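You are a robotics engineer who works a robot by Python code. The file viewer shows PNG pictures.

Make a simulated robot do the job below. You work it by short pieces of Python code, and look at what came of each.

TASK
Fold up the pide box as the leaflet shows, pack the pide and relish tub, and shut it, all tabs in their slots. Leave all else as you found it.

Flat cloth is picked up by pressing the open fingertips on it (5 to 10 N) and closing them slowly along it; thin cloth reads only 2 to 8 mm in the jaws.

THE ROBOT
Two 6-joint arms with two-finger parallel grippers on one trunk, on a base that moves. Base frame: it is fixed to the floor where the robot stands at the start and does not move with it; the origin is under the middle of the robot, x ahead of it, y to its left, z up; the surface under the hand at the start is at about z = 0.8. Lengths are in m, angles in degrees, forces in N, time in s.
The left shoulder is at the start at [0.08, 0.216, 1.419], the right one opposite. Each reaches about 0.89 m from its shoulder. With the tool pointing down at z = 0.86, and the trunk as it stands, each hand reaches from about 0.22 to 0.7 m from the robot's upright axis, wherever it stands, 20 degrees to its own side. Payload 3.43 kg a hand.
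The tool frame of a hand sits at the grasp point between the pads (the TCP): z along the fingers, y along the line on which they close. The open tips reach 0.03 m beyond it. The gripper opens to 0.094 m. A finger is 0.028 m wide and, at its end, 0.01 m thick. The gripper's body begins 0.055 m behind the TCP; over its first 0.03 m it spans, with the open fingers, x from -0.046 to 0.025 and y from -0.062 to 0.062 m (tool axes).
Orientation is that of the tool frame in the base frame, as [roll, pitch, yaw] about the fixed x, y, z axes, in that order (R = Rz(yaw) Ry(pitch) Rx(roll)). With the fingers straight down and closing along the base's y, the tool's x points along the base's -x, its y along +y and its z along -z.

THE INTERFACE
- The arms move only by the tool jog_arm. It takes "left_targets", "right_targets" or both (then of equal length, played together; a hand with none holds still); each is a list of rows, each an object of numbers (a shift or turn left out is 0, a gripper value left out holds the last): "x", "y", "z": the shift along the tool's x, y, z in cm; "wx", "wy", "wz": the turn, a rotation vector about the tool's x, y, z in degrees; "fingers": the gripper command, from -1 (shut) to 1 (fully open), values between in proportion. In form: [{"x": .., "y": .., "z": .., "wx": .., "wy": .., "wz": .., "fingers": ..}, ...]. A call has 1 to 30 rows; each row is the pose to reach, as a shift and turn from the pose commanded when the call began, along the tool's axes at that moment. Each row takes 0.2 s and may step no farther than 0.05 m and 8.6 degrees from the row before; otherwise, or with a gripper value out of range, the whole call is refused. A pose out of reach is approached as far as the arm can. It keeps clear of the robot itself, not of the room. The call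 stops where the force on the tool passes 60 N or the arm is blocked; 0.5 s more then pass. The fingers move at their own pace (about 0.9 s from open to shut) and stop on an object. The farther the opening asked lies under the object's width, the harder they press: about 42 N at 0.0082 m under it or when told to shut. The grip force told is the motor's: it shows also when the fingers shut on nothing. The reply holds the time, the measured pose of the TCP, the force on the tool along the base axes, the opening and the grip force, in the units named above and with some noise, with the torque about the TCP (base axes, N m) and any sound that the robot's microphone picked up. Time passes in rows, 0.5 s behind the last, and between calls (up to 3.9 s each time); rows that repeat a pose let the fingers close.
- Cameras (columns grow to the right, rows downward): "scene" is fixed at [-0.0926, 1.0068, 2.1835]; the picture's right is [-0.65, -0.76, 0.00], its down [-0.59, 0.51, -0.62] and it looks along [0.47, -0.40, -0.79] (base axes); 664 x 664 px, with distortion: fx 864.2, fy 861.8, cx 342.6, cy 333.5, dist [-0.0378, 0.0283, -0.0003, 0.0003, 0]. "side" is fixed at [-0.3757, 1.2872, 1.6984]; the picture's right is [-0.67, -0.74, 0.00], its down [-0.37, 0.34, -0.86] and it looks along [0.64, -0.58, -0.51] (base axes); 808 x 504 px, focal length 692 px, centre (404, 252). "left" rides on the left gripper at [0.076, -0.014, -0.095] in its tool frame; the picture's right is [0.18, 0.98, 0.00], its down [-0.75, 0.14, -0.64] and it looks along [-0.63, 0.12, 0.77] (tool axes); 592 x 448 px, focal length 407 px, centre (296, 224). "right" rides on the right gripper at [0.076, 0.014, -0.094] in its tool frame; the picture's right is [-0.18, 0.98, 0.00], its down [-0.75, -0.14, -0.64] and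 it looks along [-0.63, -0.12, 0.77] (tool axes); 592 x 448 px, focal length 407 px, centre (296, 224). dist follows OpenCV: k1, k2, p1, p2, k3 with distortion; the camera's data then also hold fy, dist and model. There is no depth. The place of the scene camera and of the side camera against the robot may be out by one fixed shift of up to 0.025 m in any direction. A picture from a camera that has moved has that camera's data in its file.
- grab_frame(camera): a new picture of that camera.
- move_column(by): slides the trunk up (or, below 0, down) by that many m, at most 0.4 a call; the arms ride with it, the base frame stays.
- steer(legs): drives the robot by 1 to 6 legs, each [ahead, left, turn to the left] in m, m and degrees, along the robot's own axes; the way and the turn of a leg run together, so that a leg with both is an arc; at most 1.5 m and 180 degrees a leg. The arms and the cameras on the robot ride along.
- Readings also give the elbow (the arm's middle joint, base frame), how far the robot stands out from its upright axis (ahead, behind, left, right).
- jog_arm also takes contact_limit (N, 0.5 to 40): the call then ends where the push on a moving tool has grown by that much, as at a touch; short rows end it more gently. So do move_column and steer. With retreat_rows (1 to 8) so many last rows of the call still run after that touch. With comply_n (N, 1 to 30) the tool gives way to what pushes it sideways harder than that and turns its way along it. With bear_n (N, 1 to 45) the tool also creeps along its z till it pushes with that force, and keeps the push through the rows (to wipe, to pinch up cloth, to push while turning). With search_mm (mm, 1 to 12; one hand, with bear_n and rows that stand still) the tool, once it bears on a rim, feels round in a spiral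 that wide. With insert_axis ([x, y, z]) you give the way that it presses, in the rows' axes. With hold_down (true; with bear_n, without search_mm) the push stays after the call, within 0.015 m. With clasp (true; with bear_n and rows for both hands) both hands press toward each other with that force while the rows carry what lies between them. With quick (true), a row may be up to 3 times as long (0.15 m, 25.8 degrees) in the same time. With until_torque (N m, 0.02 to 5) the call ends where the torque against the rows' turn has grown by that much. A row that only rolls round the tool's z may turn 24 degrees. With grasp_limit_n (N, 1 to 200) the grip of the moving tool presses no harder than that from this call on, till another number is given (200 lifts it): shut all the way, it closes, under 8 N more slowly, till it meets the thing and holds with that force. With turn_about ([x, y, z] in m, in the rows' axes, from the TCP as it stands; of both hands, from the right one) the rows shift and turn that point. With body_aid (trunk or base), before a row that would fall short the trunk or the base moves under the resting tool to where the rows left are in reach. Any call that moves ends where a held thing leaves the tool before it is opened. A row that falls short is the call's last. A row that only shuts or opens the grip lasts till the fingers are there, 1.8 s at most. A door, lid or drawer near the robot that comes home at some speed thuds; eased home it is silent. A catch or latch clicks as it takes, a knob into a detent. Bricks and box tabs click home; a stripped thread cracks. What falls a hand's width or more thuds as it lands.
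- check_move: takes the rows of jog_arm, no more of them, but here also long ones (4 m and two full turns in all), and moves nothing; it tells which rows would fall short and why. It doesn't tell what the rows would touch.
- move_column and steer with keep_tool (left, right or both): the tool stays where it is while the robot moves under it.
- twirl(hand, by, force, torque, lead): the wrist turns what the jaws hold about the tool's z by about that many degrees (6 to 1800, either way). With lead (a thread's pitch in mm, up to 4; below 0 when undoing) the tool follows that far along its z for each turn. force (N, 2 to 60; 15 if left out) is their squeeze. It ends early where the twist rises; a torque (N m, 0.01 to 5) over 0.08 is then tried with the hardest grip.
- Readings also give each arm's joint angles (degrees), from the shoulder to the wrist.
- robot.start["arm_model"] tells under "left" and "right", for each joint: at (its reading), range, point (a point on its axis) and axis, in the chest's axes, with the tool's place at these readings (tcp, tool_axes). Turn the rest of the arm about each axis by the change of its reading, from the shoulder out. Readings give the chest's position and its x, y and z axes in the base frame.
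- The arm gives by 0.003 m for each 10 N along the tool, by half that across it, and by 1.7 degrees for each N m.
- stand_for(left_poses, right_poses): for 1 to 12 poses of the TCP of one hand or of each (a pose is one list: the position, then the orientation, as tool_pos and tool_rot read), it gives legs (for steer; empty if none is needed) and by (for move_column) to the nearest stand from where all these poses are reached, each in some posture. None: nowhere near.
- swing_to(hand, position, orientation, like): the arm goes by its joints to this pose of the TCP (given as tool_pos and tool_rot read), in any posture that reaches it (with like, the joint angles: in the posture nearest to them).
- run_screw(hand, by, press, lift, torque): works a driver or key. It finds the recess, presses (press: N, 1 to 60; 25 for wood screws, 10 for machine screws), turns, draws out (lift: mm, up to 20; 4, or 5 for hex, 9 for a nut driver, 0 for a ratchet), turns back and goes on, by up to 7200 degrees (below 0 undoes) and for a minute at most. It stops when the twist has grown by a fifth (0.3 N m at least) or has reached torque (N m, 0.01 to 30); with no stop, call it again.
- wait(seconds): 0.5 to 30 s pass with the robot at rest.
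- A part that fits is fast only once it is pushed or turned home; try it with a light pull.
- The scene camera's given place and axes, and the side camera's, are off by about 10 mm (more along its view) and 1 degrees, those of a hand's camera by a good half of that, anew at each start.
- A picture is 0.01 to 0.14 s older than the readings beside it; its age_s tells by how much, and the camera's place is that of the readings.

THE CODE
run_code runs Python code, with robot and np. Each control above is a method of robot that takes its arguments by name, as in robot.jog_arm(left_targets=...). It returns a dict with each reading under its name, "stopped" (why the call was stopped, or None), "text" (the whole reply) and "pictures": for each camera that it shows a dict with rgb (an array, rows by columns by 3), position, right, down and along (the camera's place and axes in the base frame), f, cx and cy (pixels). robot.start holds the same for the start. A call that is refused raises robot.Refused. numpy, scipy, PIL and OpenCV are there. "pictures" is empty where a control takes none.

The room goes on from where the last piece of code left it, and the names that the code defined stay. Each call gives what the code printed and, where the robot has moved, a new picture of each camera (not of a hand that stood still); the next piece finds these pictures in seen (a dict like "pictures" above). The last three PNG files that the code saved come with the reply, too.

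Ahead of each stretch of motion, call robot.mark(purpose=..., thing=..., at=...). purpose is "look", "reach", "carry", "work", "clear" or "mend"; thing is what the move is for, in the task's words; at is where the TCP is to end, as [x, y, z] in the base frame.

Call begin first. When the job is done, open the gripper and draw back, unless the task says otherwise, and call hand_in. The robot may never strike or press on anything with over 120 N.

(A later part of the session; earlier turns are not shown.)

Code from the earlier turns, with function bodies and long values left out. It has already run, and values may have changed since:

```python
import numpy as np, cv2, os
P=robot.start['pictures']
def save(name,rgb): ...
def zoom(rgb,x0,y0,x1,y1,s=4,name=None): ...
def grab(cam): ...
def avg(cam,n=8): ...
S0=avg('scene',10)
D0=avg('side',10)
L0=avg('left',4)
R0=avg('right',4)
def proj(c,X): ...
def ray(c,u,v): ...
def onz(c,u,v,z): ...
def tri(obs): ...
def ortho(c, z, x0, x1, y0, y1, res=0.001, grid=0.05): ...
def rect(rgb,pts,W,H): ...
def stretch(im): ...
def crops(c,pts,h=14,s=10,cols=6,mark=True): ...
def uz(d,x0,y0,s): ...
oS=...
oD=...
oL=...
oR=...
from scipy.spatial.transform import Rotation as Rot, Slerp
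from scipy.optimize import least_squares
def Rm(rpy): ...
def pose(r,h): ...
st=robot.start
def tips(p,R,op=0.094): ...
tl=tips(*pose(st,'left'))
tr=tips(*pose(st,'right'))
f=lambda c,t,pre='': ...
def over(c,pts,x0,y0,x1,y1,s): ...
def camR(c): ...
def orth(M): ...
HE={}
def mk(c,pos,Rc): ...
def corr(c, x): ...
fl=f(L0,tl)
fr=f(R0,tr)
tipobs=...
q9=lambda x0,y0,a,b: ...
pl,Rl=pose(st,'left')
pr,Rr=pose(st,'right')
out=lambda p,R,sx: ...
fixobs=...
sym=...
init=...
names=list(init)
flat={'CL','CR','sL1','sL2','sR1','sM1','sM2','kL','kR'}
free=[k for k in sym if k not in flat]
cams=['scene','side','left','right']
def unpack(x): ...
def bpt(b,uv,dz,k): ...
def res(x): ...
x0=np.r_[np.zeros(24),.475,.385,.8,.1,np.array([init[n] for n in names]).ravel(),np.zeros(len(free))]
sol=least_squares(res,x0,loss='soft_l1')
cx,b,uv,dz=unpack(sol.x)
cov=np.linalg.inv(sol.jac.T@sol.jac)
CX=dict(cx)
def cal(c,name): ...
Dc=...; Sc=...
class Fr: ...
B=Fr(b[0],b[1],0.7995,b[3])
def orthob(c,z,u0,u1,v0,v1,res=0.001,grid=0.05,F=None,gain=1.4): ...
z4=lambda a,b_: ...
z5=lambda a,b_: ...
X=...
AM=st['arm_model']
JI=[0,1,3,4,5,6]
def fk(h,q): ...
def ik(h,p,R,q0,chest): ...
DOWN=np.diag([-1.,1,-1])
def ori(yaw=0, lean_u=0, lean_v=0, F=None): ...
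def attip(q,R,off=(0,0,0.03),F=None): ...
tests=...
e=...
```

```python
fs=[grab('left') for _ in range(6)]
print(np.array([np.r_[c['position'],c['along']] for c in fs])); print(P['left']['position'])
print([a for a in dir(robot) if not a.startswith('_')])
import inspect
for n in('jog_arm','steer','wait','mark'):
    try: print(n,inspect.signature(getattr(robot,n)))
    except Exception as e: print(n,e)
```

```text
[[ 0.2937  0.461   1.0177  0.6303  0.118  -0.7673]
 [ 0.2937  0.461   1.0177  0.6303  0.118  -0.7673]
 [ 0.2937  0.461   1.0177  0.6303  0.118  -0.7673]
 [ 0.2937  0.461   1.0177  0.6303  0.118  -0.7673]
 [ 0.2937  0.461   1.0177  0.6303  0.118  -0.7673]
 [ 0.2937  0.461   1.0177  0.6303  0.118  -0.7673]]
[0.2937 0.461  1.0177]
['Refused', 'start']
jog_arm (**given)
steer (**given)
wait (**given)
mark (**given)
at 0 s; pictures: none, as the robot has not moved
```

```python
RD=dict(st); cmd={h:pose(st,h) for h in('left','right')}; LOG=[]
def sync(h): cmd[h]=pose(RD,h)
def tipb(h,off=(0,0,0.03),r=None):
    p,R=pose(r or RD,h); return B.b(p+R@np.array(off))
def show(r,hs=('left','right')):
    print('t',r['time'],'stopped:',r['stopped'])
    known={'time','trunk travel left (down, up)','robot x, y, heading','stands out','chest position','chest axes'}
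    for line in r['text'].split('\n'):
        k=line.split(':')[0]
        if k in known or any(k==h+'_'+s for h in('left','right') for s in('tool_pos','tool_rot','wrist_force','torque','opening','finger_force','joint angles','elbow')): continue
        print('  >',line)
    for h in hs:
        p,R=pose(r,h); print(f' {h:5s} tip(box) {np.round(tipb(h,r=r)*1000,1)} cmd-err {np.round((p-cmd[h][0])@B.R*1000,1)} rot-err {np.round(np.degrees(Rot.from_matrix(R@cmd[h][1].T).as_rotvec())@B.R,1)} F(box) {np.round(np.array(r[h+"_wrist_force"])@B.R,1)} T {np.round(np.array(r[h+"_torque"])@B.R,2)} open {r[h+"_opening"]} grip {r[h+"_finger_force"]}')
def take(r):
    RD.update({k:v for k,v in r.items() if k!='pictures'}); LOG.append({k:v for k,v in r.items() if k!='pictures'}); return r
def chest(): return np.array(RD['chest position']),np.array(RD['chest axes']).T
tgt=B.w((-0.42,0,0)); th=np.degrees(B.a)
d=Rot.from_euler('z',-th/2,degrees=True).apply([tgt[0],tgt[1],0])
print(tgt,d)
robot.mark(purpose='reach',thing='pide box blank',at=B.w((0.033,0.087,0.124)).tolist())
r=take(robot.steer(legs=[[float(d[0]),float(d[1]),float(th)]]))
sync('left'); sync('right'); show(r); print(r['text'])
```

```text
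[0.0541316  0.34047183 0.7995    ] [0.07304281 0.33692142 0.        ]
t 2.9 stopped: None
 left  tip(box) [-49.8 474.6  94. ] cmd-err [0. 0. 0.] rot-err [0. 0. 0.] F(box) [ 0.8 -0.5 -0.2] T [ 0.01 -0.   -0.01] open 0.094 grip 0.0
 right tip(box) [30.8 86.9 93.7] cmd-err [0. 0. 0.] rot-err [0. 0. 0.] F(box) [-0.1  0.3 -0.4] T [ 0.01 -0.01  0.01] open 0.0941 grip 0.1
time: 2.9
left_tool_pos: [0.3691, 0.8534, 0.9235]
left_tool_rot: [-179.9, 0.0, -173.7]
left_wrist_force: [0.9, -0.4, -0.2]
left_torque: [0.01, 0.0, -0.01]
left_opening: 0.094
left_finger_force: 0.0
left_joint angles: [41.7, 6.4, 0.0, 102.2, 0.0, -108.6, -41.7]
left_elbow: [0.1593, 0.6213, 1.0639]
right_tool_pos: [0.4925, 0.4771, 0.9232]
right_tool_rot: [-179.9, -0.1, -173.8]
right_wrist_force: [-0.1, 0.3, -0.4]
right_torque: [0.01, -0.01, 0.01]
right_opening: 0.0941
right_finger_force: 0.1
right_joint angles: [-39.1, 20.6, 0.0, 82.7, 0.0, -103.3, 39.1]
right_elbow: [0.2669, 0.2514, 1.0941]
trunk travel left (down, up): [-0.75, 0.09]
robot x, y, heading: [0.0528, 0.3397, 6.8]
stands out: [0.506, 0.383, 0.539, 0.356]
chest position: [0.0527, 0.3418, 1.4186]
chest axes: [[0.994, 0.1096, -0.0004], [-0.1096, 0.994, -0.0016], [0.0002, 0.0016, 1.0]]
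at 3 s; pictures: scene, right, left, side
```

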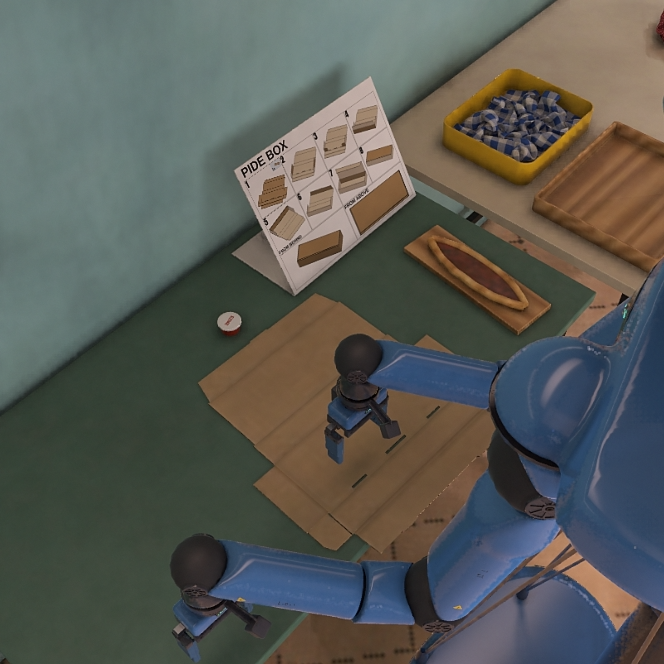

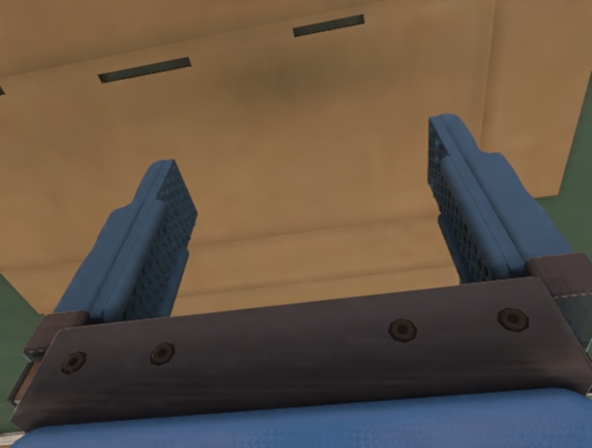

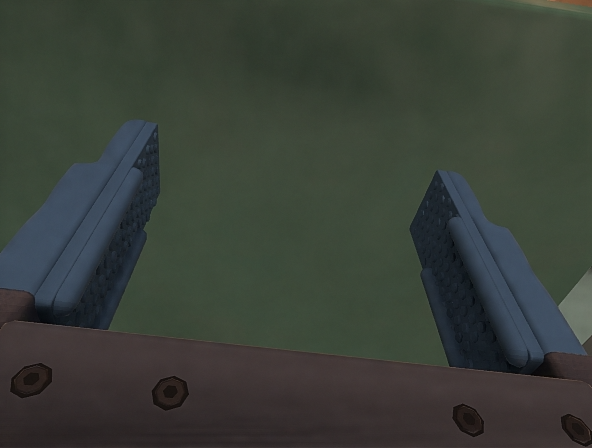

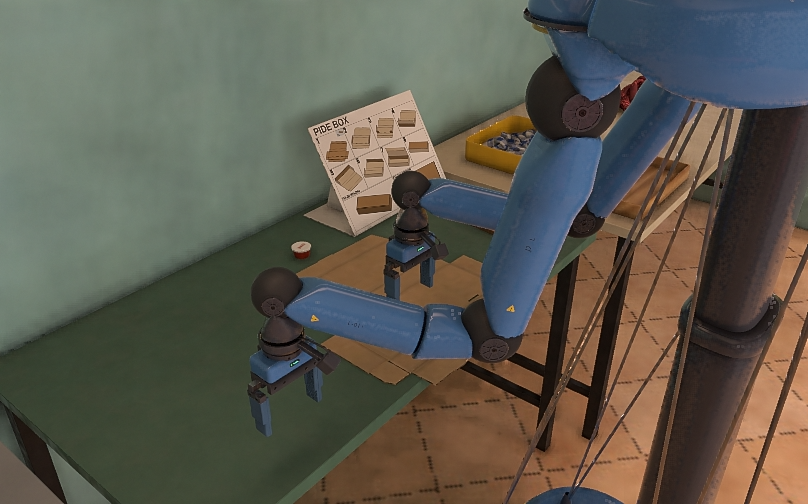

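```python
PIDE_S=cal(avg('scene',6),'scene'); PIDE_D=cal(avg('side',6),'side')
FING={'left':1.0,'right':1.0}
def fop(op): return float(np.clip(op/0.094*2-1,-1,1))
def dense(keys,rnd=0.03,m=40):
    # keys: [(p,R,f)], corners rounded by a quadratic blend
    def mix(a,b_,t):
        return (a[0]+(b_[0]-a[0])*t, Rot.from_rotvec(Rot.from_matrix(b_[1]@a[1].T).as_rotvec()*t).as_matrix()@a[1], a[2]+(b_[2]-a[2])*t)
    out=[keys[0]]; cur=keys[0]
    for i in range(1,len(keys)):
        k=keys[i]
        if i<len(keys)-1 and rnd>0:
            la=np.linalg.norm(k[0]-keys[i-1][0]); lb=np.linalg.norm(keys[i+1][0]-k[0])
            a=mix(k,keys[i-1],min(.5,rnd/max(la,1e-6))); b_=mix(k,keys[i+1],min(.5,rnd/max(lb,1e-6)))
            out+=[mix(cur,a,t) for t in np.linspace(0,1,m)[1:]]
            out+=[mix(mix(a,k,t),mix(k,b_,t),t) for t in np.linspace(0,1,m//2)[1:]]; cur=b_
        else:
            out+=[mix(cur,k,t) for t in np.linspace(0,1,m)[1:]]; cur=k
    return out,mix
def plan(h,keys,step=0.035,wstep=7.0,rnd=0.03,n=None,ease=True,start=None):
    ks=[start or (cmd[h][0],cmd[h][1],FING[h])]
    for k in keys: ks.append((np.array(k[0],float),k[1],k[2] if len(k)>2 and k[2] is not None else ks[-1][2]))
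    D,mix=dense(ks,rnd)
    ds=[max(np.linalg.norm(b_[0]-a[0])/step,np.degrees(Rot.from_matrix(b_[1]@a[1].T).magnitude())/wstep,abs(b_[2]-a[2])/0.6,1e-9) for a,b_ in zip(D[:-1],D[1:])]
    S=np.r_[0,np.cumsum(ds)]; need=int(np.ceil(S[-1]+(1.2 if ease else 0)-1e-6)); n=max(n or 0,need,1)
    w=np.ones(n)
    if ease and n>=3: w[0]=.5; w[-1]=.35
    ss=np.cumsum(w)/w.sum()*S[-1]; out=[]
    for s in ss:
        i=min(max(np.searchsorted(S,s)-1,0),len(D)-2); out.append(mix(D[i],D[i+1],float(np.clip((s-S[i])/(S[i+1]-S[i]),0,1))))
    return out
def rows(h,path):
    p0,R0=cmd[h]; out=[]
    for p,R,f_ in path:
        d=R0.T@(p-p0)*100; w=np.degrees(Rot.from_matrix(R0.T@R).as_rotvec())
        row=dict(x=float(d[0]),y=float(d[1]),z=float(d[2]),wx=float(w[0]),wy=float(w[1]),wz=float(w[2]))
        if f_ is not None and (abs(f_-FING[h])>1e-6 or any('fingers' in o for o in out)): row['fingers']=float(np.clip(f_,-1,1))
        out.append(row)
    return out
def pack(left,right):
    ps={h:list(p) for h,p in(('left',left),('right',right)) if p}
    n=max(len(p) for p in ps.values())
    for p in ps.values(): p+= [p[-1]]*(n-len(p))
    return ps
def check(left=None,right=None):
    ps=pack(left,right); r=robot.check_move(**{h+'_targets':rows(h,p) for h,p in ps.items()}); print(r['text']); return r
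def go(left=None,right=None,quiet=False,**kw):
    ps=pack(left,right)
    r=take(robot.jog_arm(**{h+'_targets':rows(h,p) for h,p in ps.items()},**kw))
    for h,p in ps.items():
        cmd[h]=(p[-1][0],p[-1][1])
        if p[-1][2] is not None: FING[h]=p[-1][2]
    if not quiet: show(r)
    if r['stopped'] or any(k in kw for k in('bear_n','comply_n')):
        for h in ps: sync(h)
    return r
def both(lk,rk,**kw):
    n=max(len(plan('left',lk,**kw)),len(plan('right',rk,**kw))); return plan('left',lk,n=n,**kw),plan('right',rk,n=n,**kw)
def hcam(h,c=None,r=None):
    c=c or grab(h); p,R=pose(r or RD,h); t,Rc=HE[h+'_c']; return mk(c,p+R@t,R@Rc)
VIEWS=[('right',hcam('right',avg('right',3)),pose(RD,'right'))]
PADP=(0,0.047,0.03); PADM=(0,-0.047,0.03)   # lower edge of the +y / -y pad, jaws open
RL=ori(0,0,-1.7)
lk=[(attip((0.062,0.2475,0.030),RL,PADP),RL)]
rk=[(attip((0.062,-0.06,0.012),ori()),ori())]
pl_,pr_=both(lk,rk,step=0.04); print(len(pl_)); check(pl_,pr_)
robot.mark(purpose='reach',thing='pide box: left side wall and bottom',at=lk[-1][0].tolist())
r=go(pl_,pr_)
```

```text
9
every row is in reach
t 5.2 stopped: None
  > left joints allow a turn about the tool's z of: [170.0, -170.0]
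  > right joints allow a turn about the tool's z of: [150.0, -190.0]
 left  tip(box) [ 61.8 198.   32.4] cmd-err [-0.1 -2.5  1. ] rot-err [0.1 0.3 0.1] F(box) [-0.4  0.3  0.8] T [-0.02 -0.05  0.02] open 0.094 grip 0.0
 right tip(box) [ 62.3 -63.2  12.2] cmd-err [ 0.3 -3.2  0.2] rot-err [ 0.   0.1 -0.2] F(box) [ 0.3 -0.2  0.2] T [-0.04  0.04  0.  ] open 0.0941 grip 0.1
at 5 s; pictures: scene, right, left, side
```

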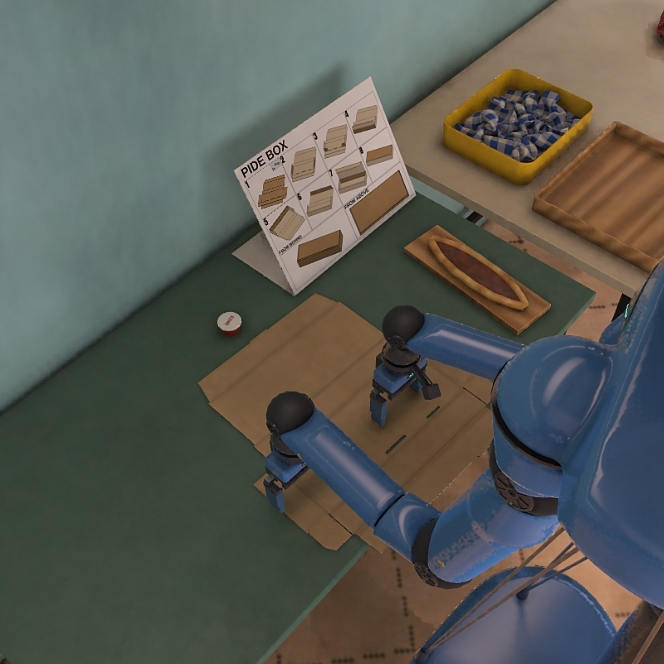

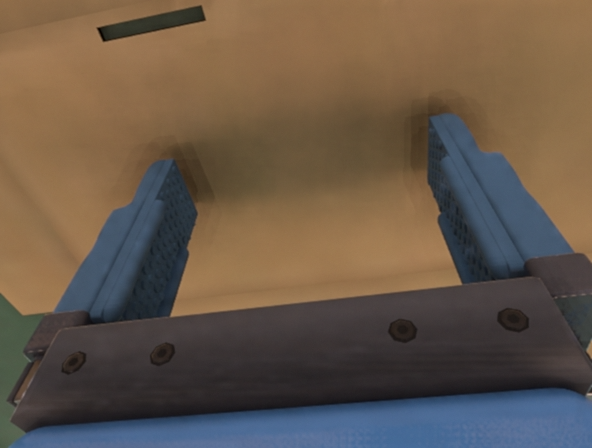

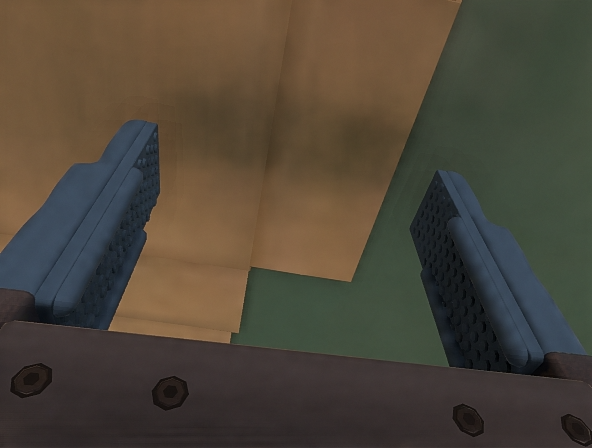

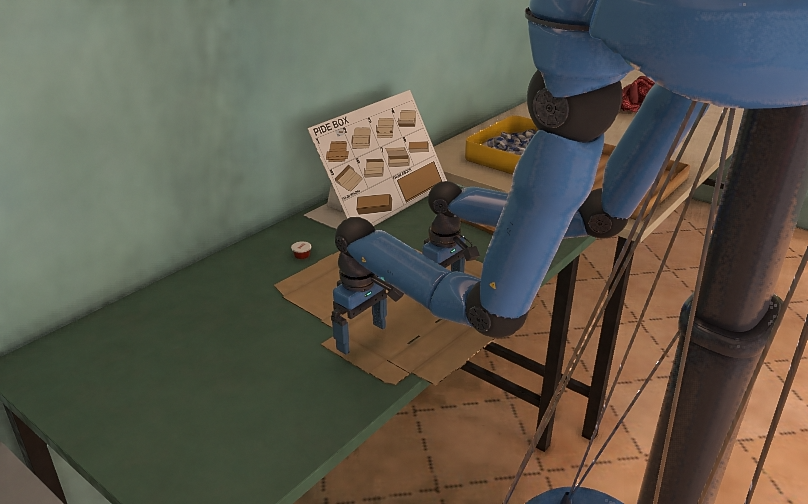

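```python
sync('left'); sync('right')
cL=hcam('left',avg('left',3)); cR=hcam('right',avg('right',3)); VIEWS+=[('left',cL,pose(RD,'left')),('right',cR,pose(RD,'right'))]
save('o1.png',np.hstack([orthob(cL,0.0015,0.0,0.22,0.12,0.28,0.00025,0.01),orthob(cR,0.0015,-0.01,0.21,-0.21,0.0,0.00025,0.01)[:880]]))
print(RD['chest position'],RD['chest axes'])
robot.mark(purpose='work',thing='pide box bottom (hold it down)',at=attip((0.062,-0.063,0.0015),ori()).tolist())
R_=ori(); pth=plan('right',[(attip((0.062,-0.063,0.004),R_),R_)],step=0.006,ease=False); pth+=[pth[-1]]*3
r=go(right=pth,bear_n=15,hold_down=True)
```

```text
[0.0514, 0.3399, 1.4187] [[0.994, 0.1094, 0.0001], [-0.1094, 0.994, -0.0003], [-0.0001, 0.0003, 1.0]]
t 6.4 stopped: None
  > left_mean force: [0.05, 0.34, -0.04]
  > right_mean force: [-1.48, -2.55, 19.22]
  > right_still pressing with: 15
  > right joints allow a turn about the tool's z of: [150.0, -190.0]
 left  tip(box) [ 61.6 199.   33.1] cmd-err [-0.4  1.   0.7] rot-err [ 0.  -0.4 -0.1] F(box) [0.1 0.4 0.1] T [-0.01 -0.04  0.01] open 0.094 grip 0.0
 right tip(box) [ 63.3 -62.2   3.4] cmd-err [ 1.3  0.9 -0.6] rot-err [-0.1 -0.1  0. ] F(box) [ 0.8 -0.5 13.7] T [-0.04  0.09 -0.23] open 0.0941 grip 0.1
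at 6 s; pictures: scene, right, side, o1.png
```

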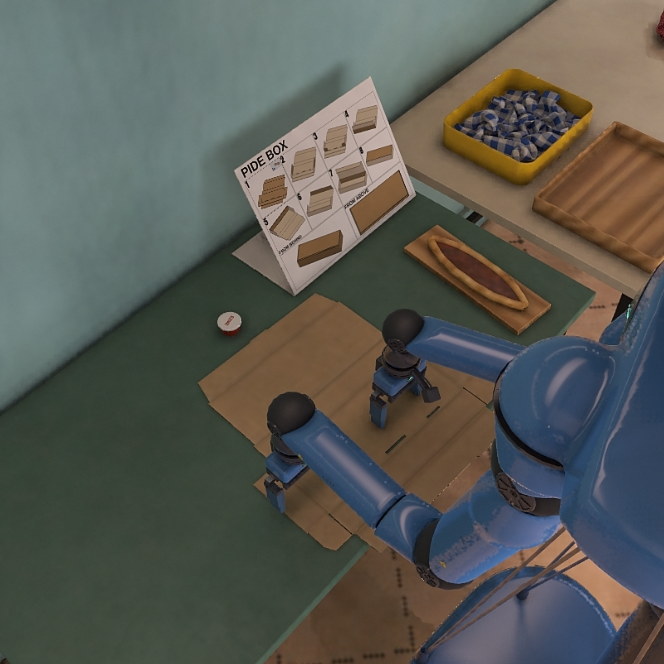

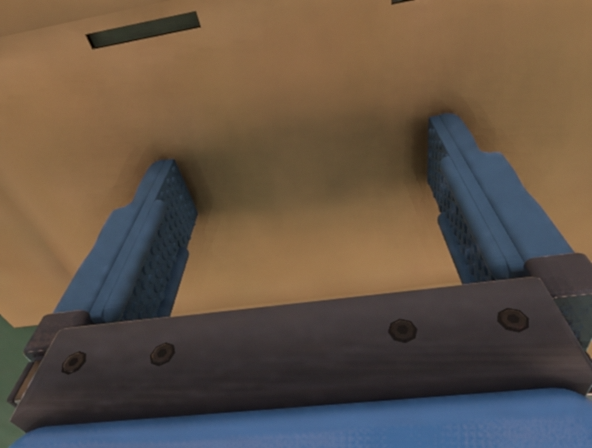

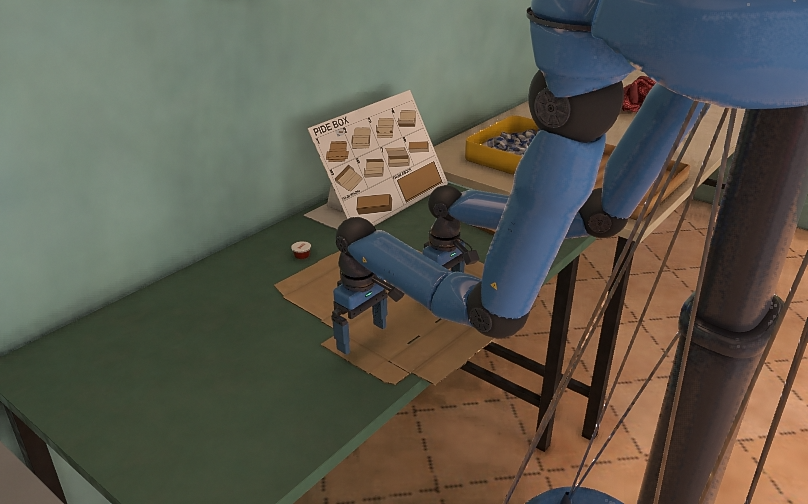

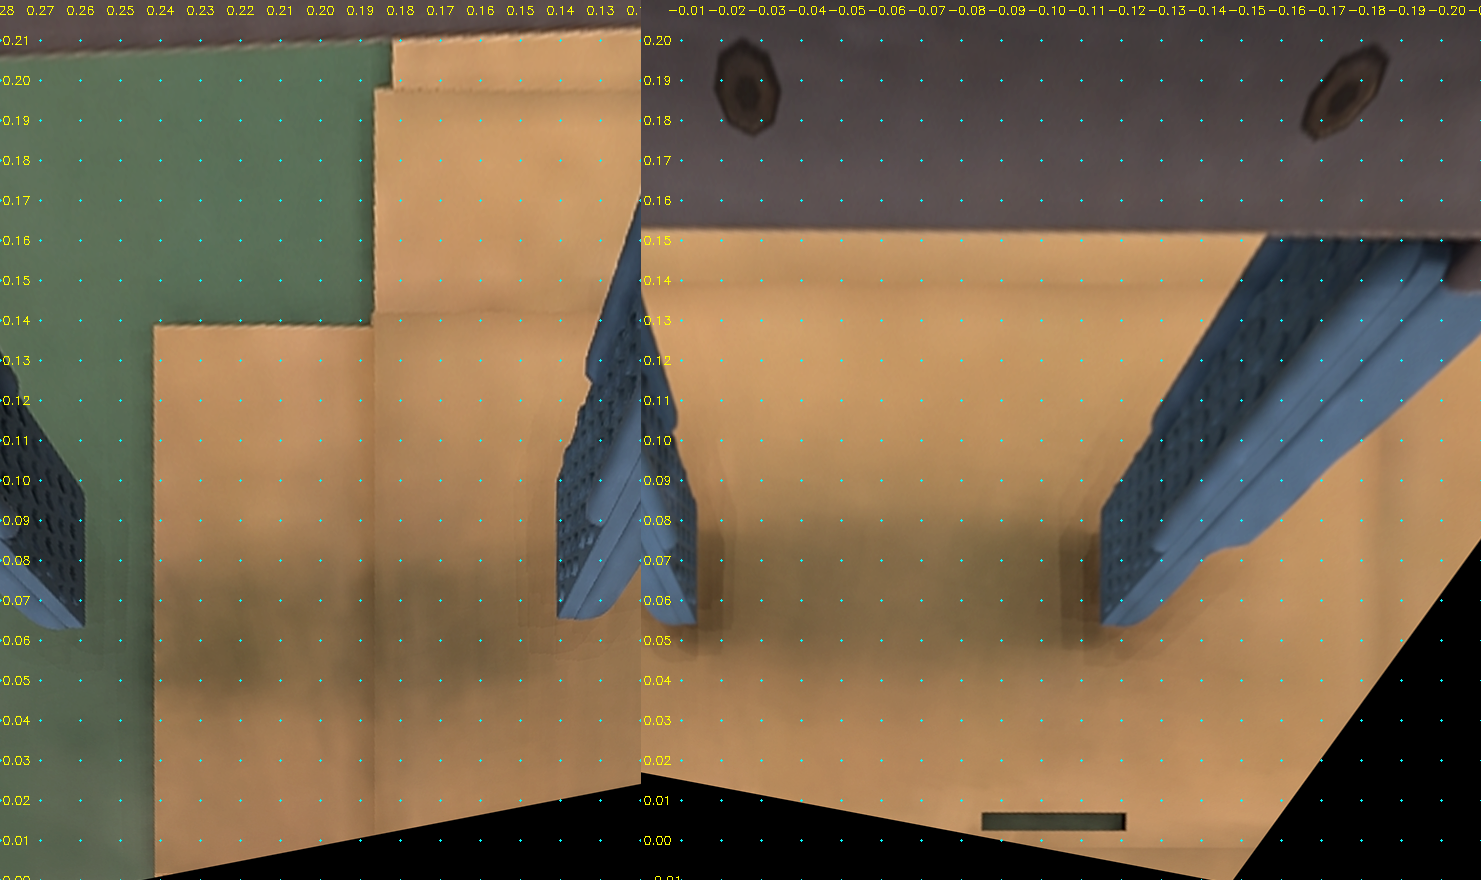

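```python
p,R=cmd['left']; cmd['left']=((p+pose(RD,'left')[0])/2, RL)
robot.mark(purpose='reach',thing='left side wall edge',at=attip((0.062,0.2445,0.0012),RL,PADP).tolist())
pth=plan('left',[(attip((0.062,0.2445,0.0012),RL,PADP),RL)],step=0.010)
r=go(left=pth); print(np.round(tipb('left',PADP)*1000,1))
```

```text
t 7.7 stopped: None
  > right_still pressing with: 15
  > left joints allow a turn about the tool's z of: [170.0, -170.0]
 left  tip(box) [ 60.  199.2   2.1] cmd-err [-2.   1.6 -0.5] rot-err [0.2 0.  0.1] F(box) [-0.6  0.8  1.8] T [0.01 0.04 0.  ] open 0.094 grip 0.1
 right tip(box) [ 63.3 -62.2   3.4] cmd-err [0. 0. 0.] rot-err [0. 0. 0.] F(box) [ 0.7 -1.6 14.5] T [-0.02  0.03 -0.2 ] open 0.0941 grip 0.0
[ 60.  246.2   0.9]
at 8 s; pictures: scene, left, side
```

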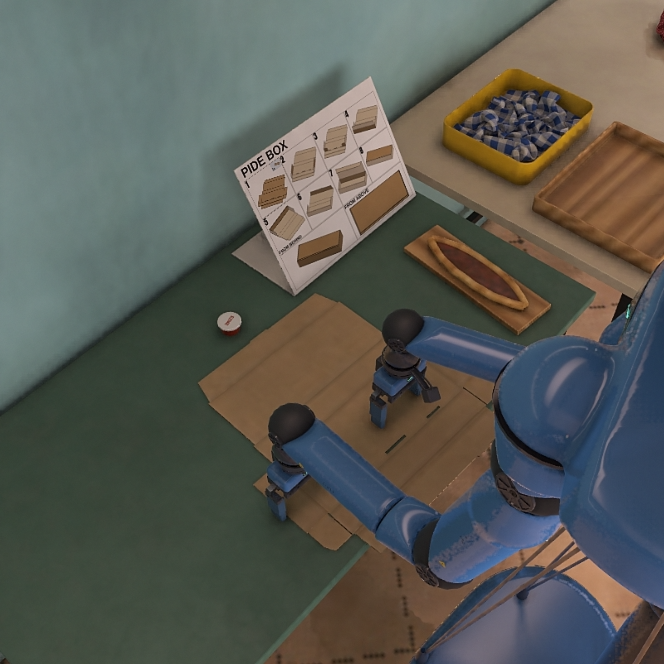

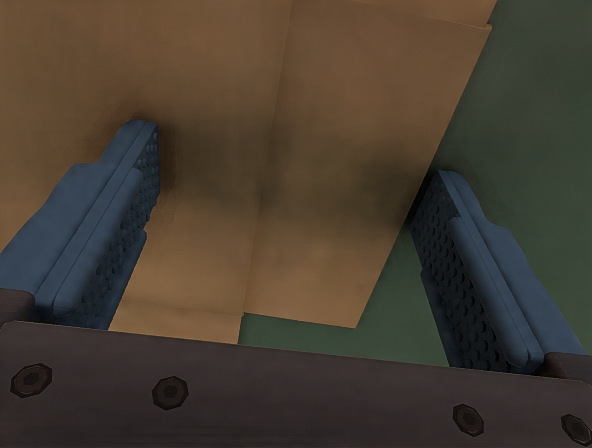

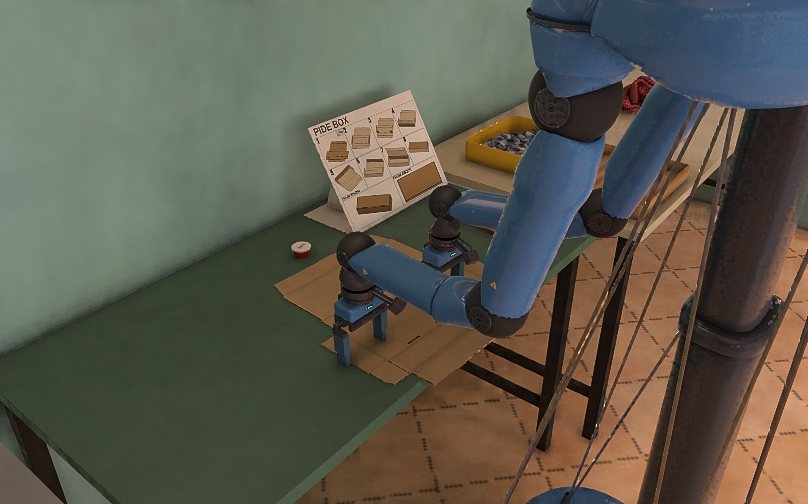

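```python
cL=hcam('left',avg('left',3)); VIEWS+=[('left',cL,pose(RD,'left'))]
a=orthob(cL,0.003,0.02,0.15,0.14,0.27,0.00015,0.005,gain=2)
save('o1.png',a); save('z1.png',np.clip(zoom(cL['rgb'],370,130,490,260,7)*2.2,0,255).astype(np.uint8))
```

```text
at 8 s; pictures: o1.png, z1.png
```

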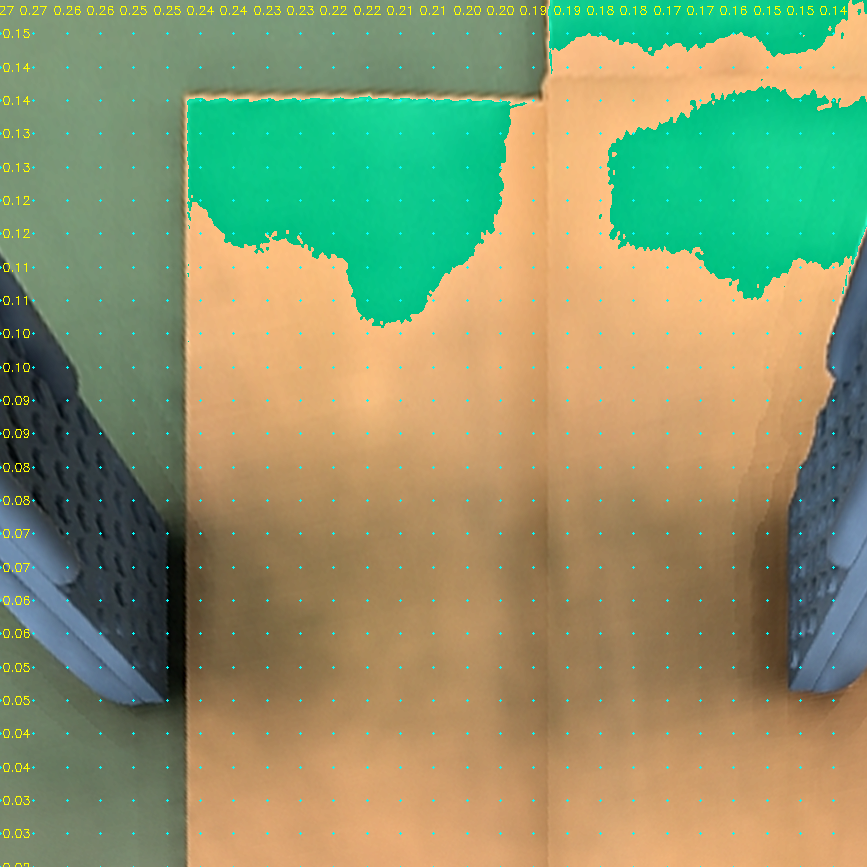

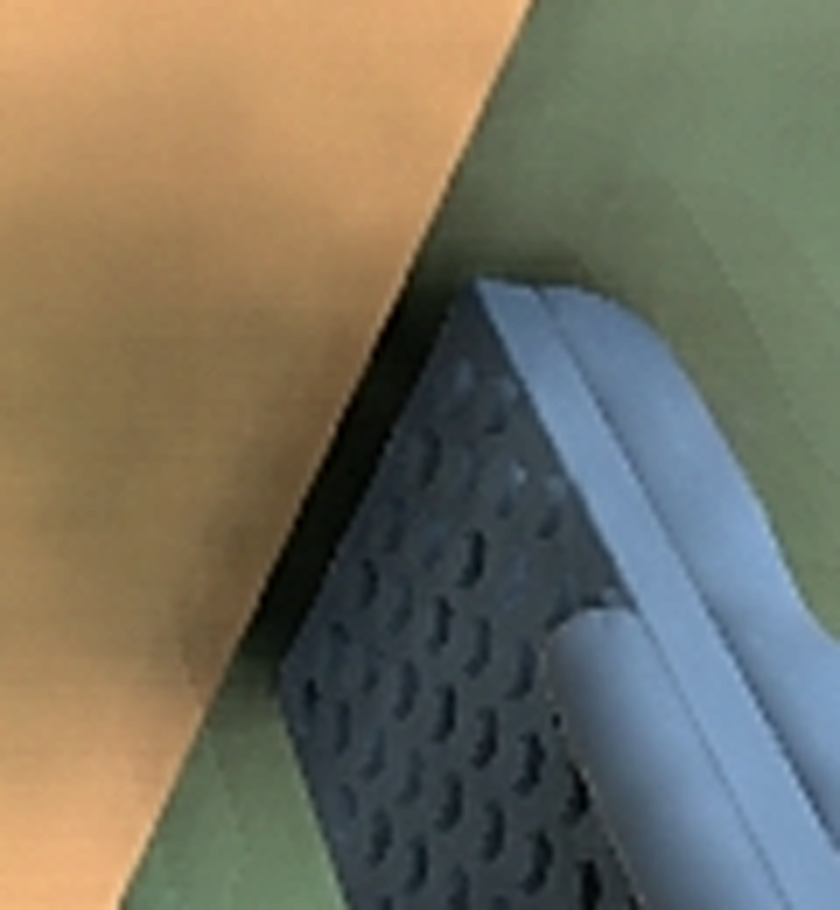

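```python
cmd['left']=(cmd['left'][0]+B.R@np.array([-0.001,0.0015,0]),cmd['left'][1])
RL=ori(0,0,-2.5)
robot.mark(purpose='work',thing='left side wall (fold up)',at=attip((0.061,0.2408,0.0010),RL,PADP).tolist())
pth=plan('left',[(attip((0.061,0.2408,0.0010),RL,PADP),RL)],step=0.003,ease=False)
r=go(left=pth); print(np.round(tipb('left',PADP)*1000,1))
```

```text
t 8.4 stopped: None
  > right_still pressing with: 15
  > left joints allow a turn about the tool's z of: [170.0, -170.0]
 left  tip(box) [ 60.6 194.6   2.1] cmd-err [-0.4  0.5 -0.9] rot-err [0.5 0.  0.1] F(box) [-0.2  3.4  3.4] T [ 0.23  0.   -0.03] open 0.094 grip 0.0
 right tip(box) [ 63.3 -62.2   3.4] cmd-err [0. 0. 0.] rot-err [0. 0. 0.] F(box) [-1.  -1.9 13.6] T [-0.07  0.08 -0.16] open 0.0941 grip 0.0
[ 60.5 241.5   0.5]
at 8 s; pictures: scene, left, side
```

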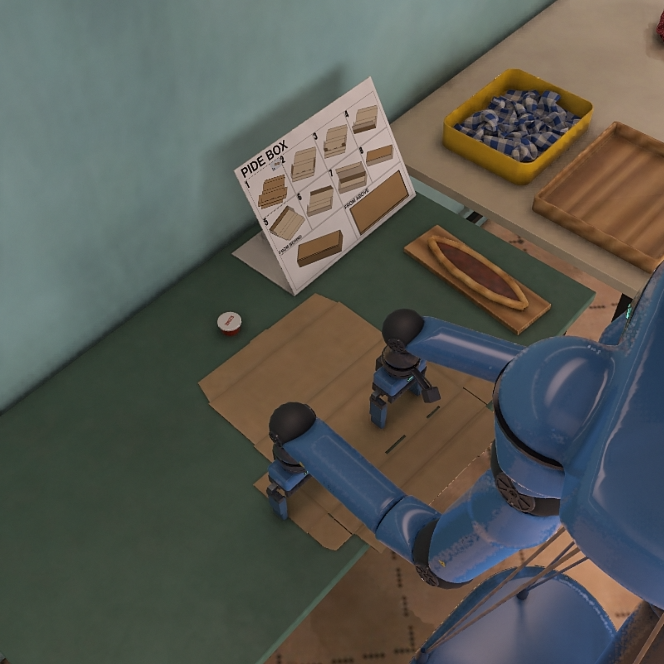

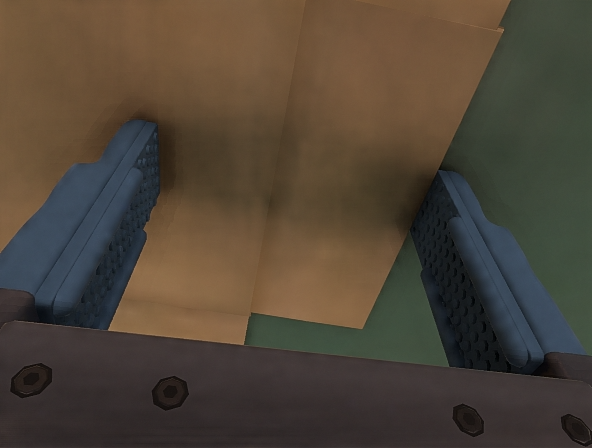

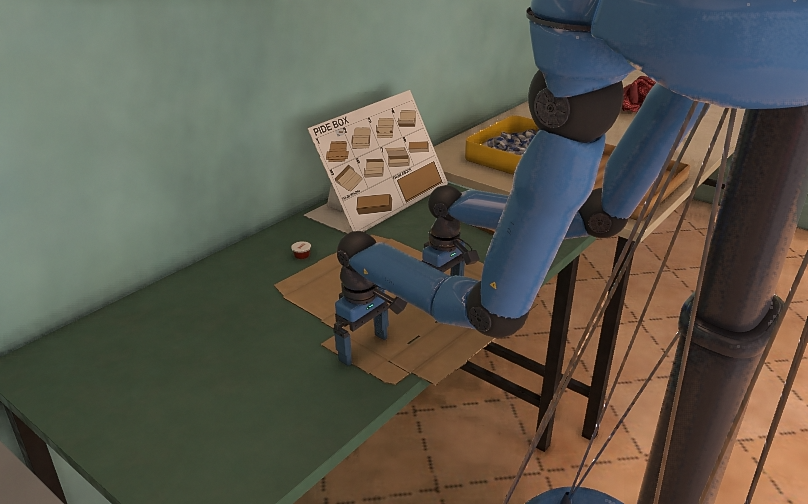

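```python
save('z0.png',np.clip(zoom(grab('left')['rgb'],370,130,490,260,5)*2.2,0,255).astype(np.uint8))
def arcL(th,r=0.0522,vh=0.188,zh=0.0022,dl=0.0012,u=0.061,s=1):
    t=np.radians(th); return (u,s*(vh+r*np.cos(t)+dl*np.sin(t)),zh+r*np.sin(t)-dl*np.cos(t))
pth=[(attip(arcL(t),RL,PADP),RL,None) for t in(0,1.5,4,8,13,19,25)]
r=go(left=pth); print(np.round(tipb('left',PADP)*1000,1))
```

```text
t 10.9 stopped: None
  > right_still pressing with: 15
  > left joints allow a turn about the tool's z of: [170.0, -170.0]
 left  tip(box) [ 62.5 189.   24.2] cmd-err [ 1.5 -0.  -1. ] rot-err [ 0.2 -0.1  0.1] F(box) [-0.1  0.4  0.6] T [-0.04 -0.01 -0.01] open 0.094 grip 0.0
 right tip(box) [ 63.3 -62.2   3.4] cmd-err [0. 0. 0.] rot-err [0. 0. 0.] F(box) [-0.1 -2.9 13.9] T [-0.03  0.07 -0.22] open 0.0941 grip 0.1
[ 62.4 235.9  22.3]
at 11 s; pictures: scene, left, side, z0.png
```

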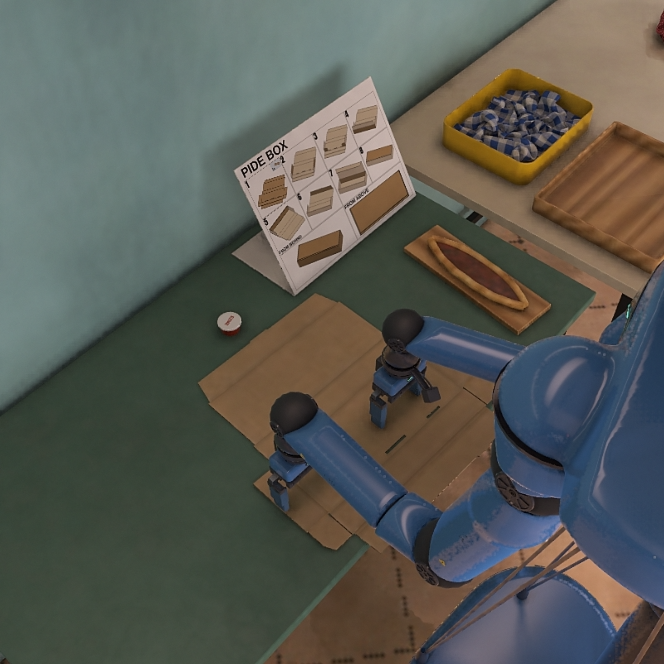

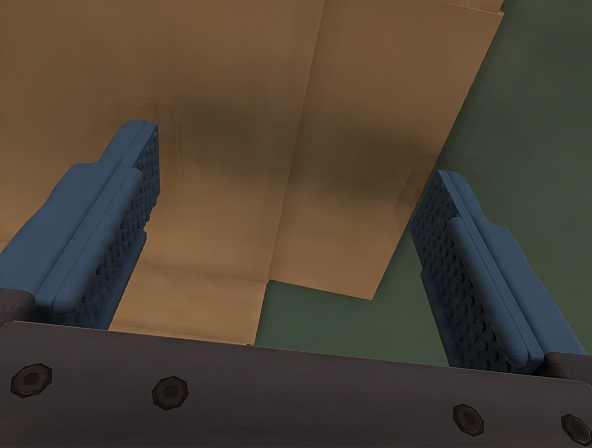

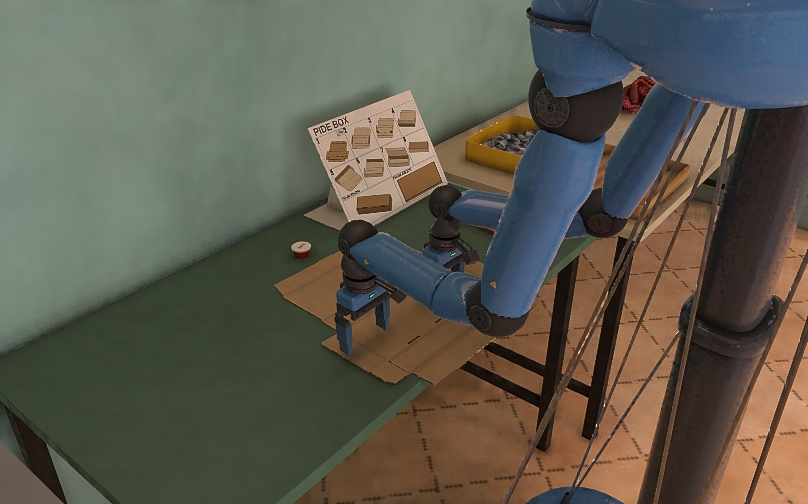

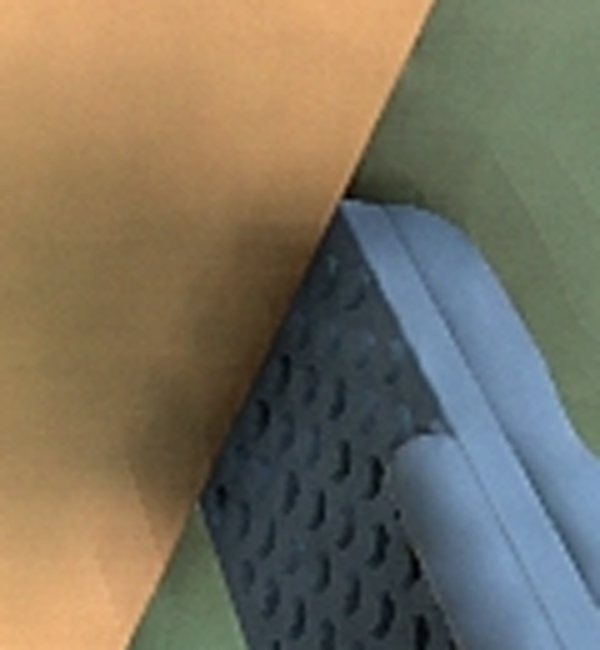

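```python
def orthob(c,z,u0,u1,v0,v1,res=0.001,grid=0.05,F=None,gain=1.4):
    F=F or B
    us=np.arange(u1,u0,-res); vs=np.arange(v1,v0,-res); UU,VV=np.meshgrid(us,vs,indexing='ij')
    m=proj(c,F.w(np.stack([UU.ravel(),VV.ravel(),np.full(UU.size,z)],-1))).reshape(UU.shape+(2,)).astype(np.float32)
    im=np.clip(cv2.remap(c['rgb'],m[...,0],m[...,1],cv2.INTER_CUBIC).astype(float)*gain,0,255).astype(np.uint8)
    for x in np.arange(np.ceil(u0/grid)*grid,u1,grid):
        r=int(round((u1-x)/res)); cv2.putText(im,'%.0f'%(x*1000),(2,r+4),0,0.4,(255,255,0),1)
        for y in np.arange(np.ceil(v0/grid)*grid,v1,grid): cv2.circle(im,(int(round((v1-y)/res)),r),1,(0,255,255),-1)
    for y in np.arange(np.ceil(v0/grid)*grid,v1,grid): cv2.putText(im,'%.0f'%(y*1000),(int(round((v1-y)/res))-12,14),0,0.4,(255,255,0),1)
    return im
cL2=hcam('left',avg('left',3))
save('o1.png',np.hstack([orthob(VIEWS[1][1],0.003,-0.01,0.21,0.16,0.26,0.0002,0.01),orthob(cL,0.003,-0.01,0.21,0.16,0.26,0.0002,0.01),orthob(cL2,0.003,-0.01,0.21,0.16,0.26,0.0002,0.01)]))
Dn=avg('side',4)
save('z1.png',np.hstack([zoom(D0['rgb'],310,310,430,400,6),zoom(Dn['rgb'],310,310,430,400,6)]))
```

```text
at 11 s; pictures: o1.png, z1.png
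```

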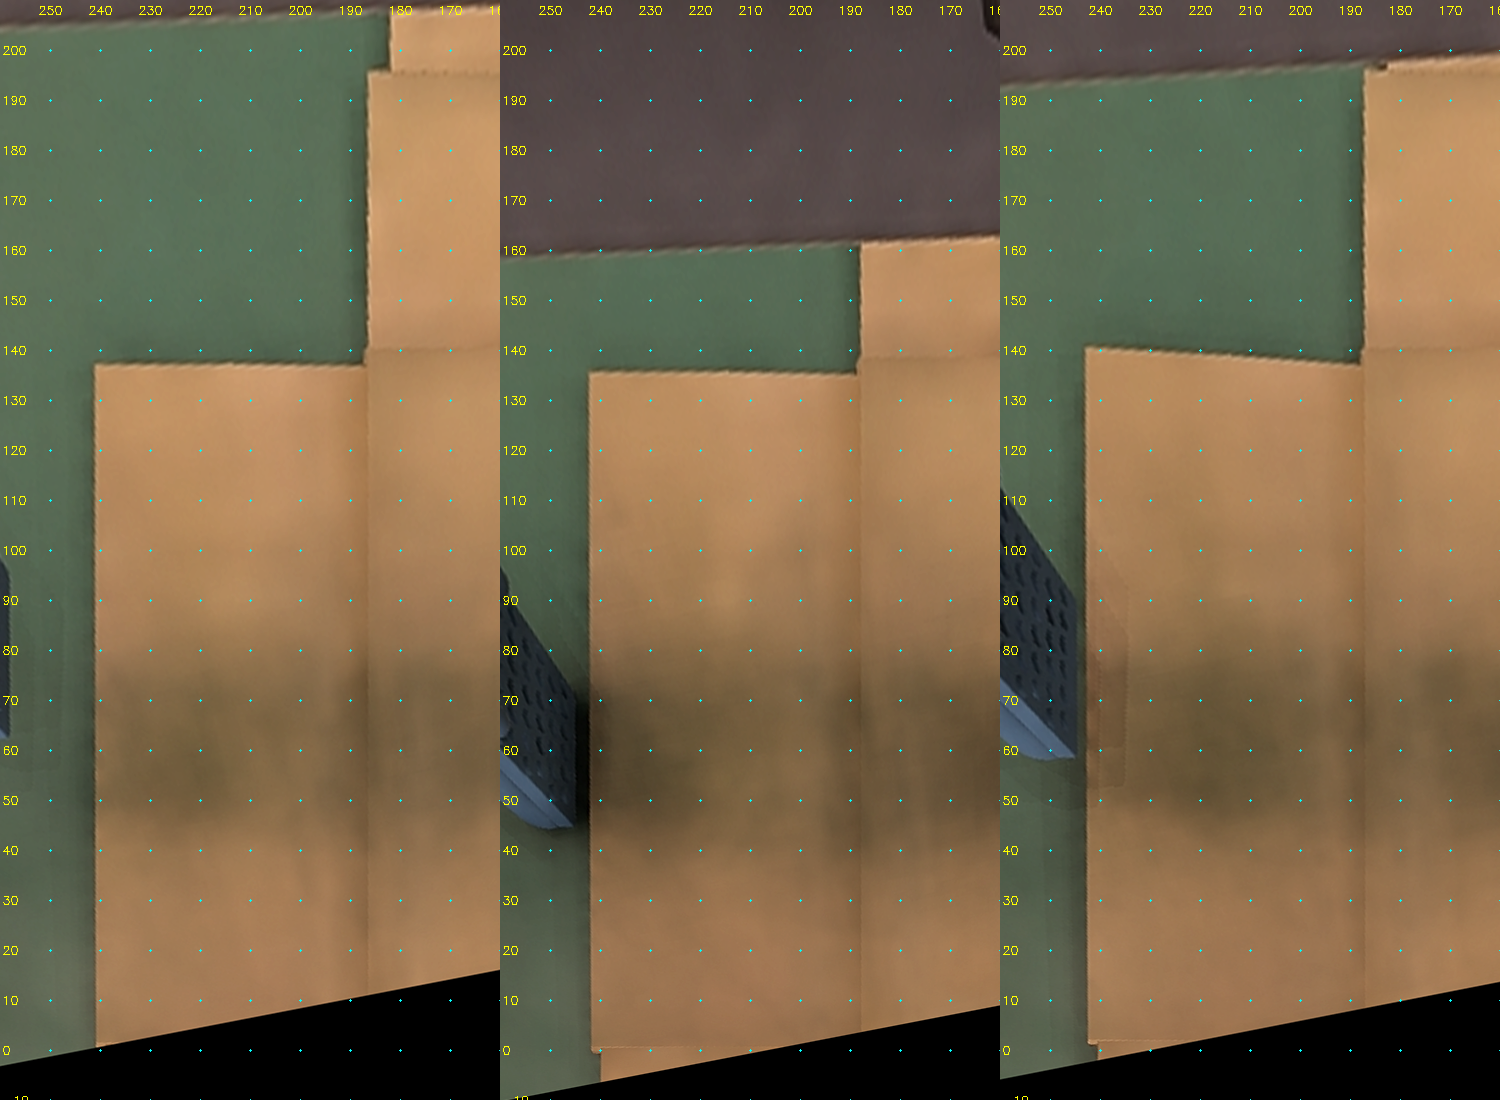

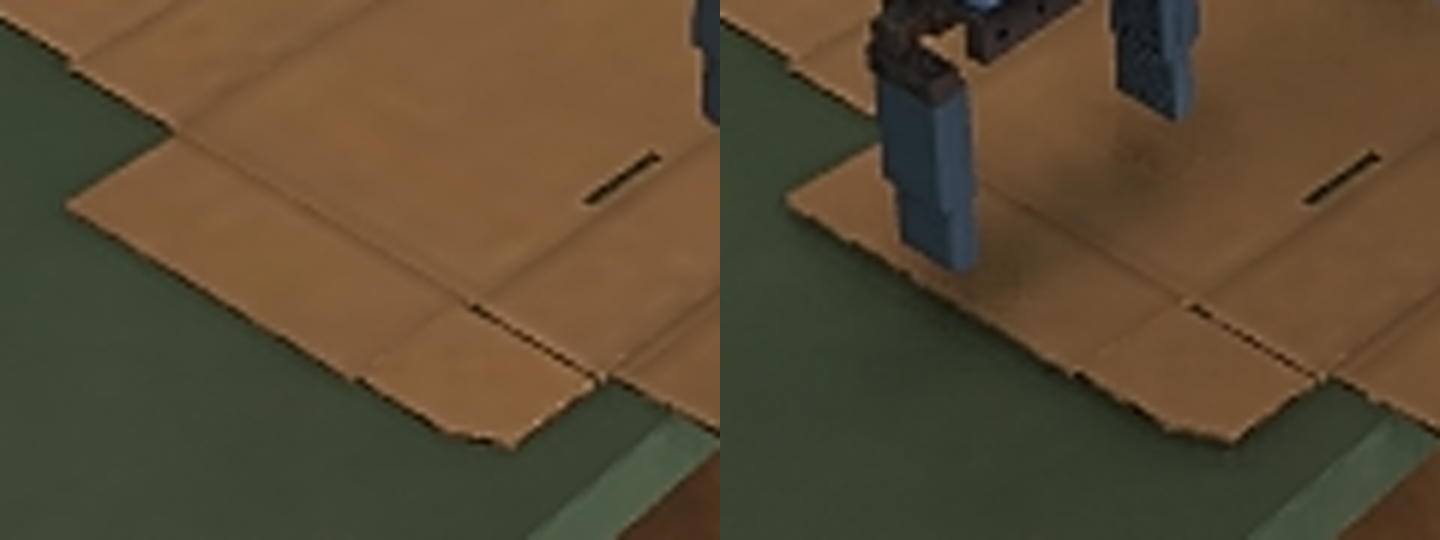

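```python
def wallpose(th,al,r,back=0.0026,s=1,u=0.061):
    R=ori(0,0,-s*al); return (attip(arcL(th,r,u=u,s=s),R,(0,s*0.047,0.03-back)),R,None)
R10=ori(0,0,-10)
k1=[(attip((0.061,0.2465,0.016),ori(0,0,-6),PADP),ori(0,0,-6)),(attip((0.061,0.2455,0.0020),R10,PADP),R10)]
robot.mark(purpose='mend',thing='left side wall (take its edge again)',at=k1[-1][0].tolist())
pth=plan('left',k1,step=0.008,rnd=0.005)
pth+=[wallpose(3.3,10,0.0530),wallpose(3.6,10,0.0508)]
r=go(left=pth); print(np.round(tipb('left',PADP)*1000,1))
save('z0.png',np.clip(zoom(grab('left')['rgb'],370,130,490,260,5)*2.2,0,255).astype(np.uint8))
```

```text
t 12.8 stopped: None
  > right_still pressing with: 15
  > left joints allow a turn about the tool's z of: [170.0, -170.0]
 left  tip(box) [ 61.2 195.2   9.8] cmd-err [0.1 2.7 0.1] rot-err [ 0.8 -0.2  0. ] F(box) [0.2 5.5 4.1] T [ 0.42  0.04 -0.02] open 0.094 grip 0.4
 right tip(box) [ 63.3 -62.2   3.4] cmd-err [0. 0. 0.] rot-err [0. 0. 0.] F(box) [-1.6 -3.5 16.3] T [-0.    0.14 -0.18] open 0.0941 grip 0.0
[ 61.3 241.6   2.3]
at 13 s; pictures: scene, left, side, z0.png
```

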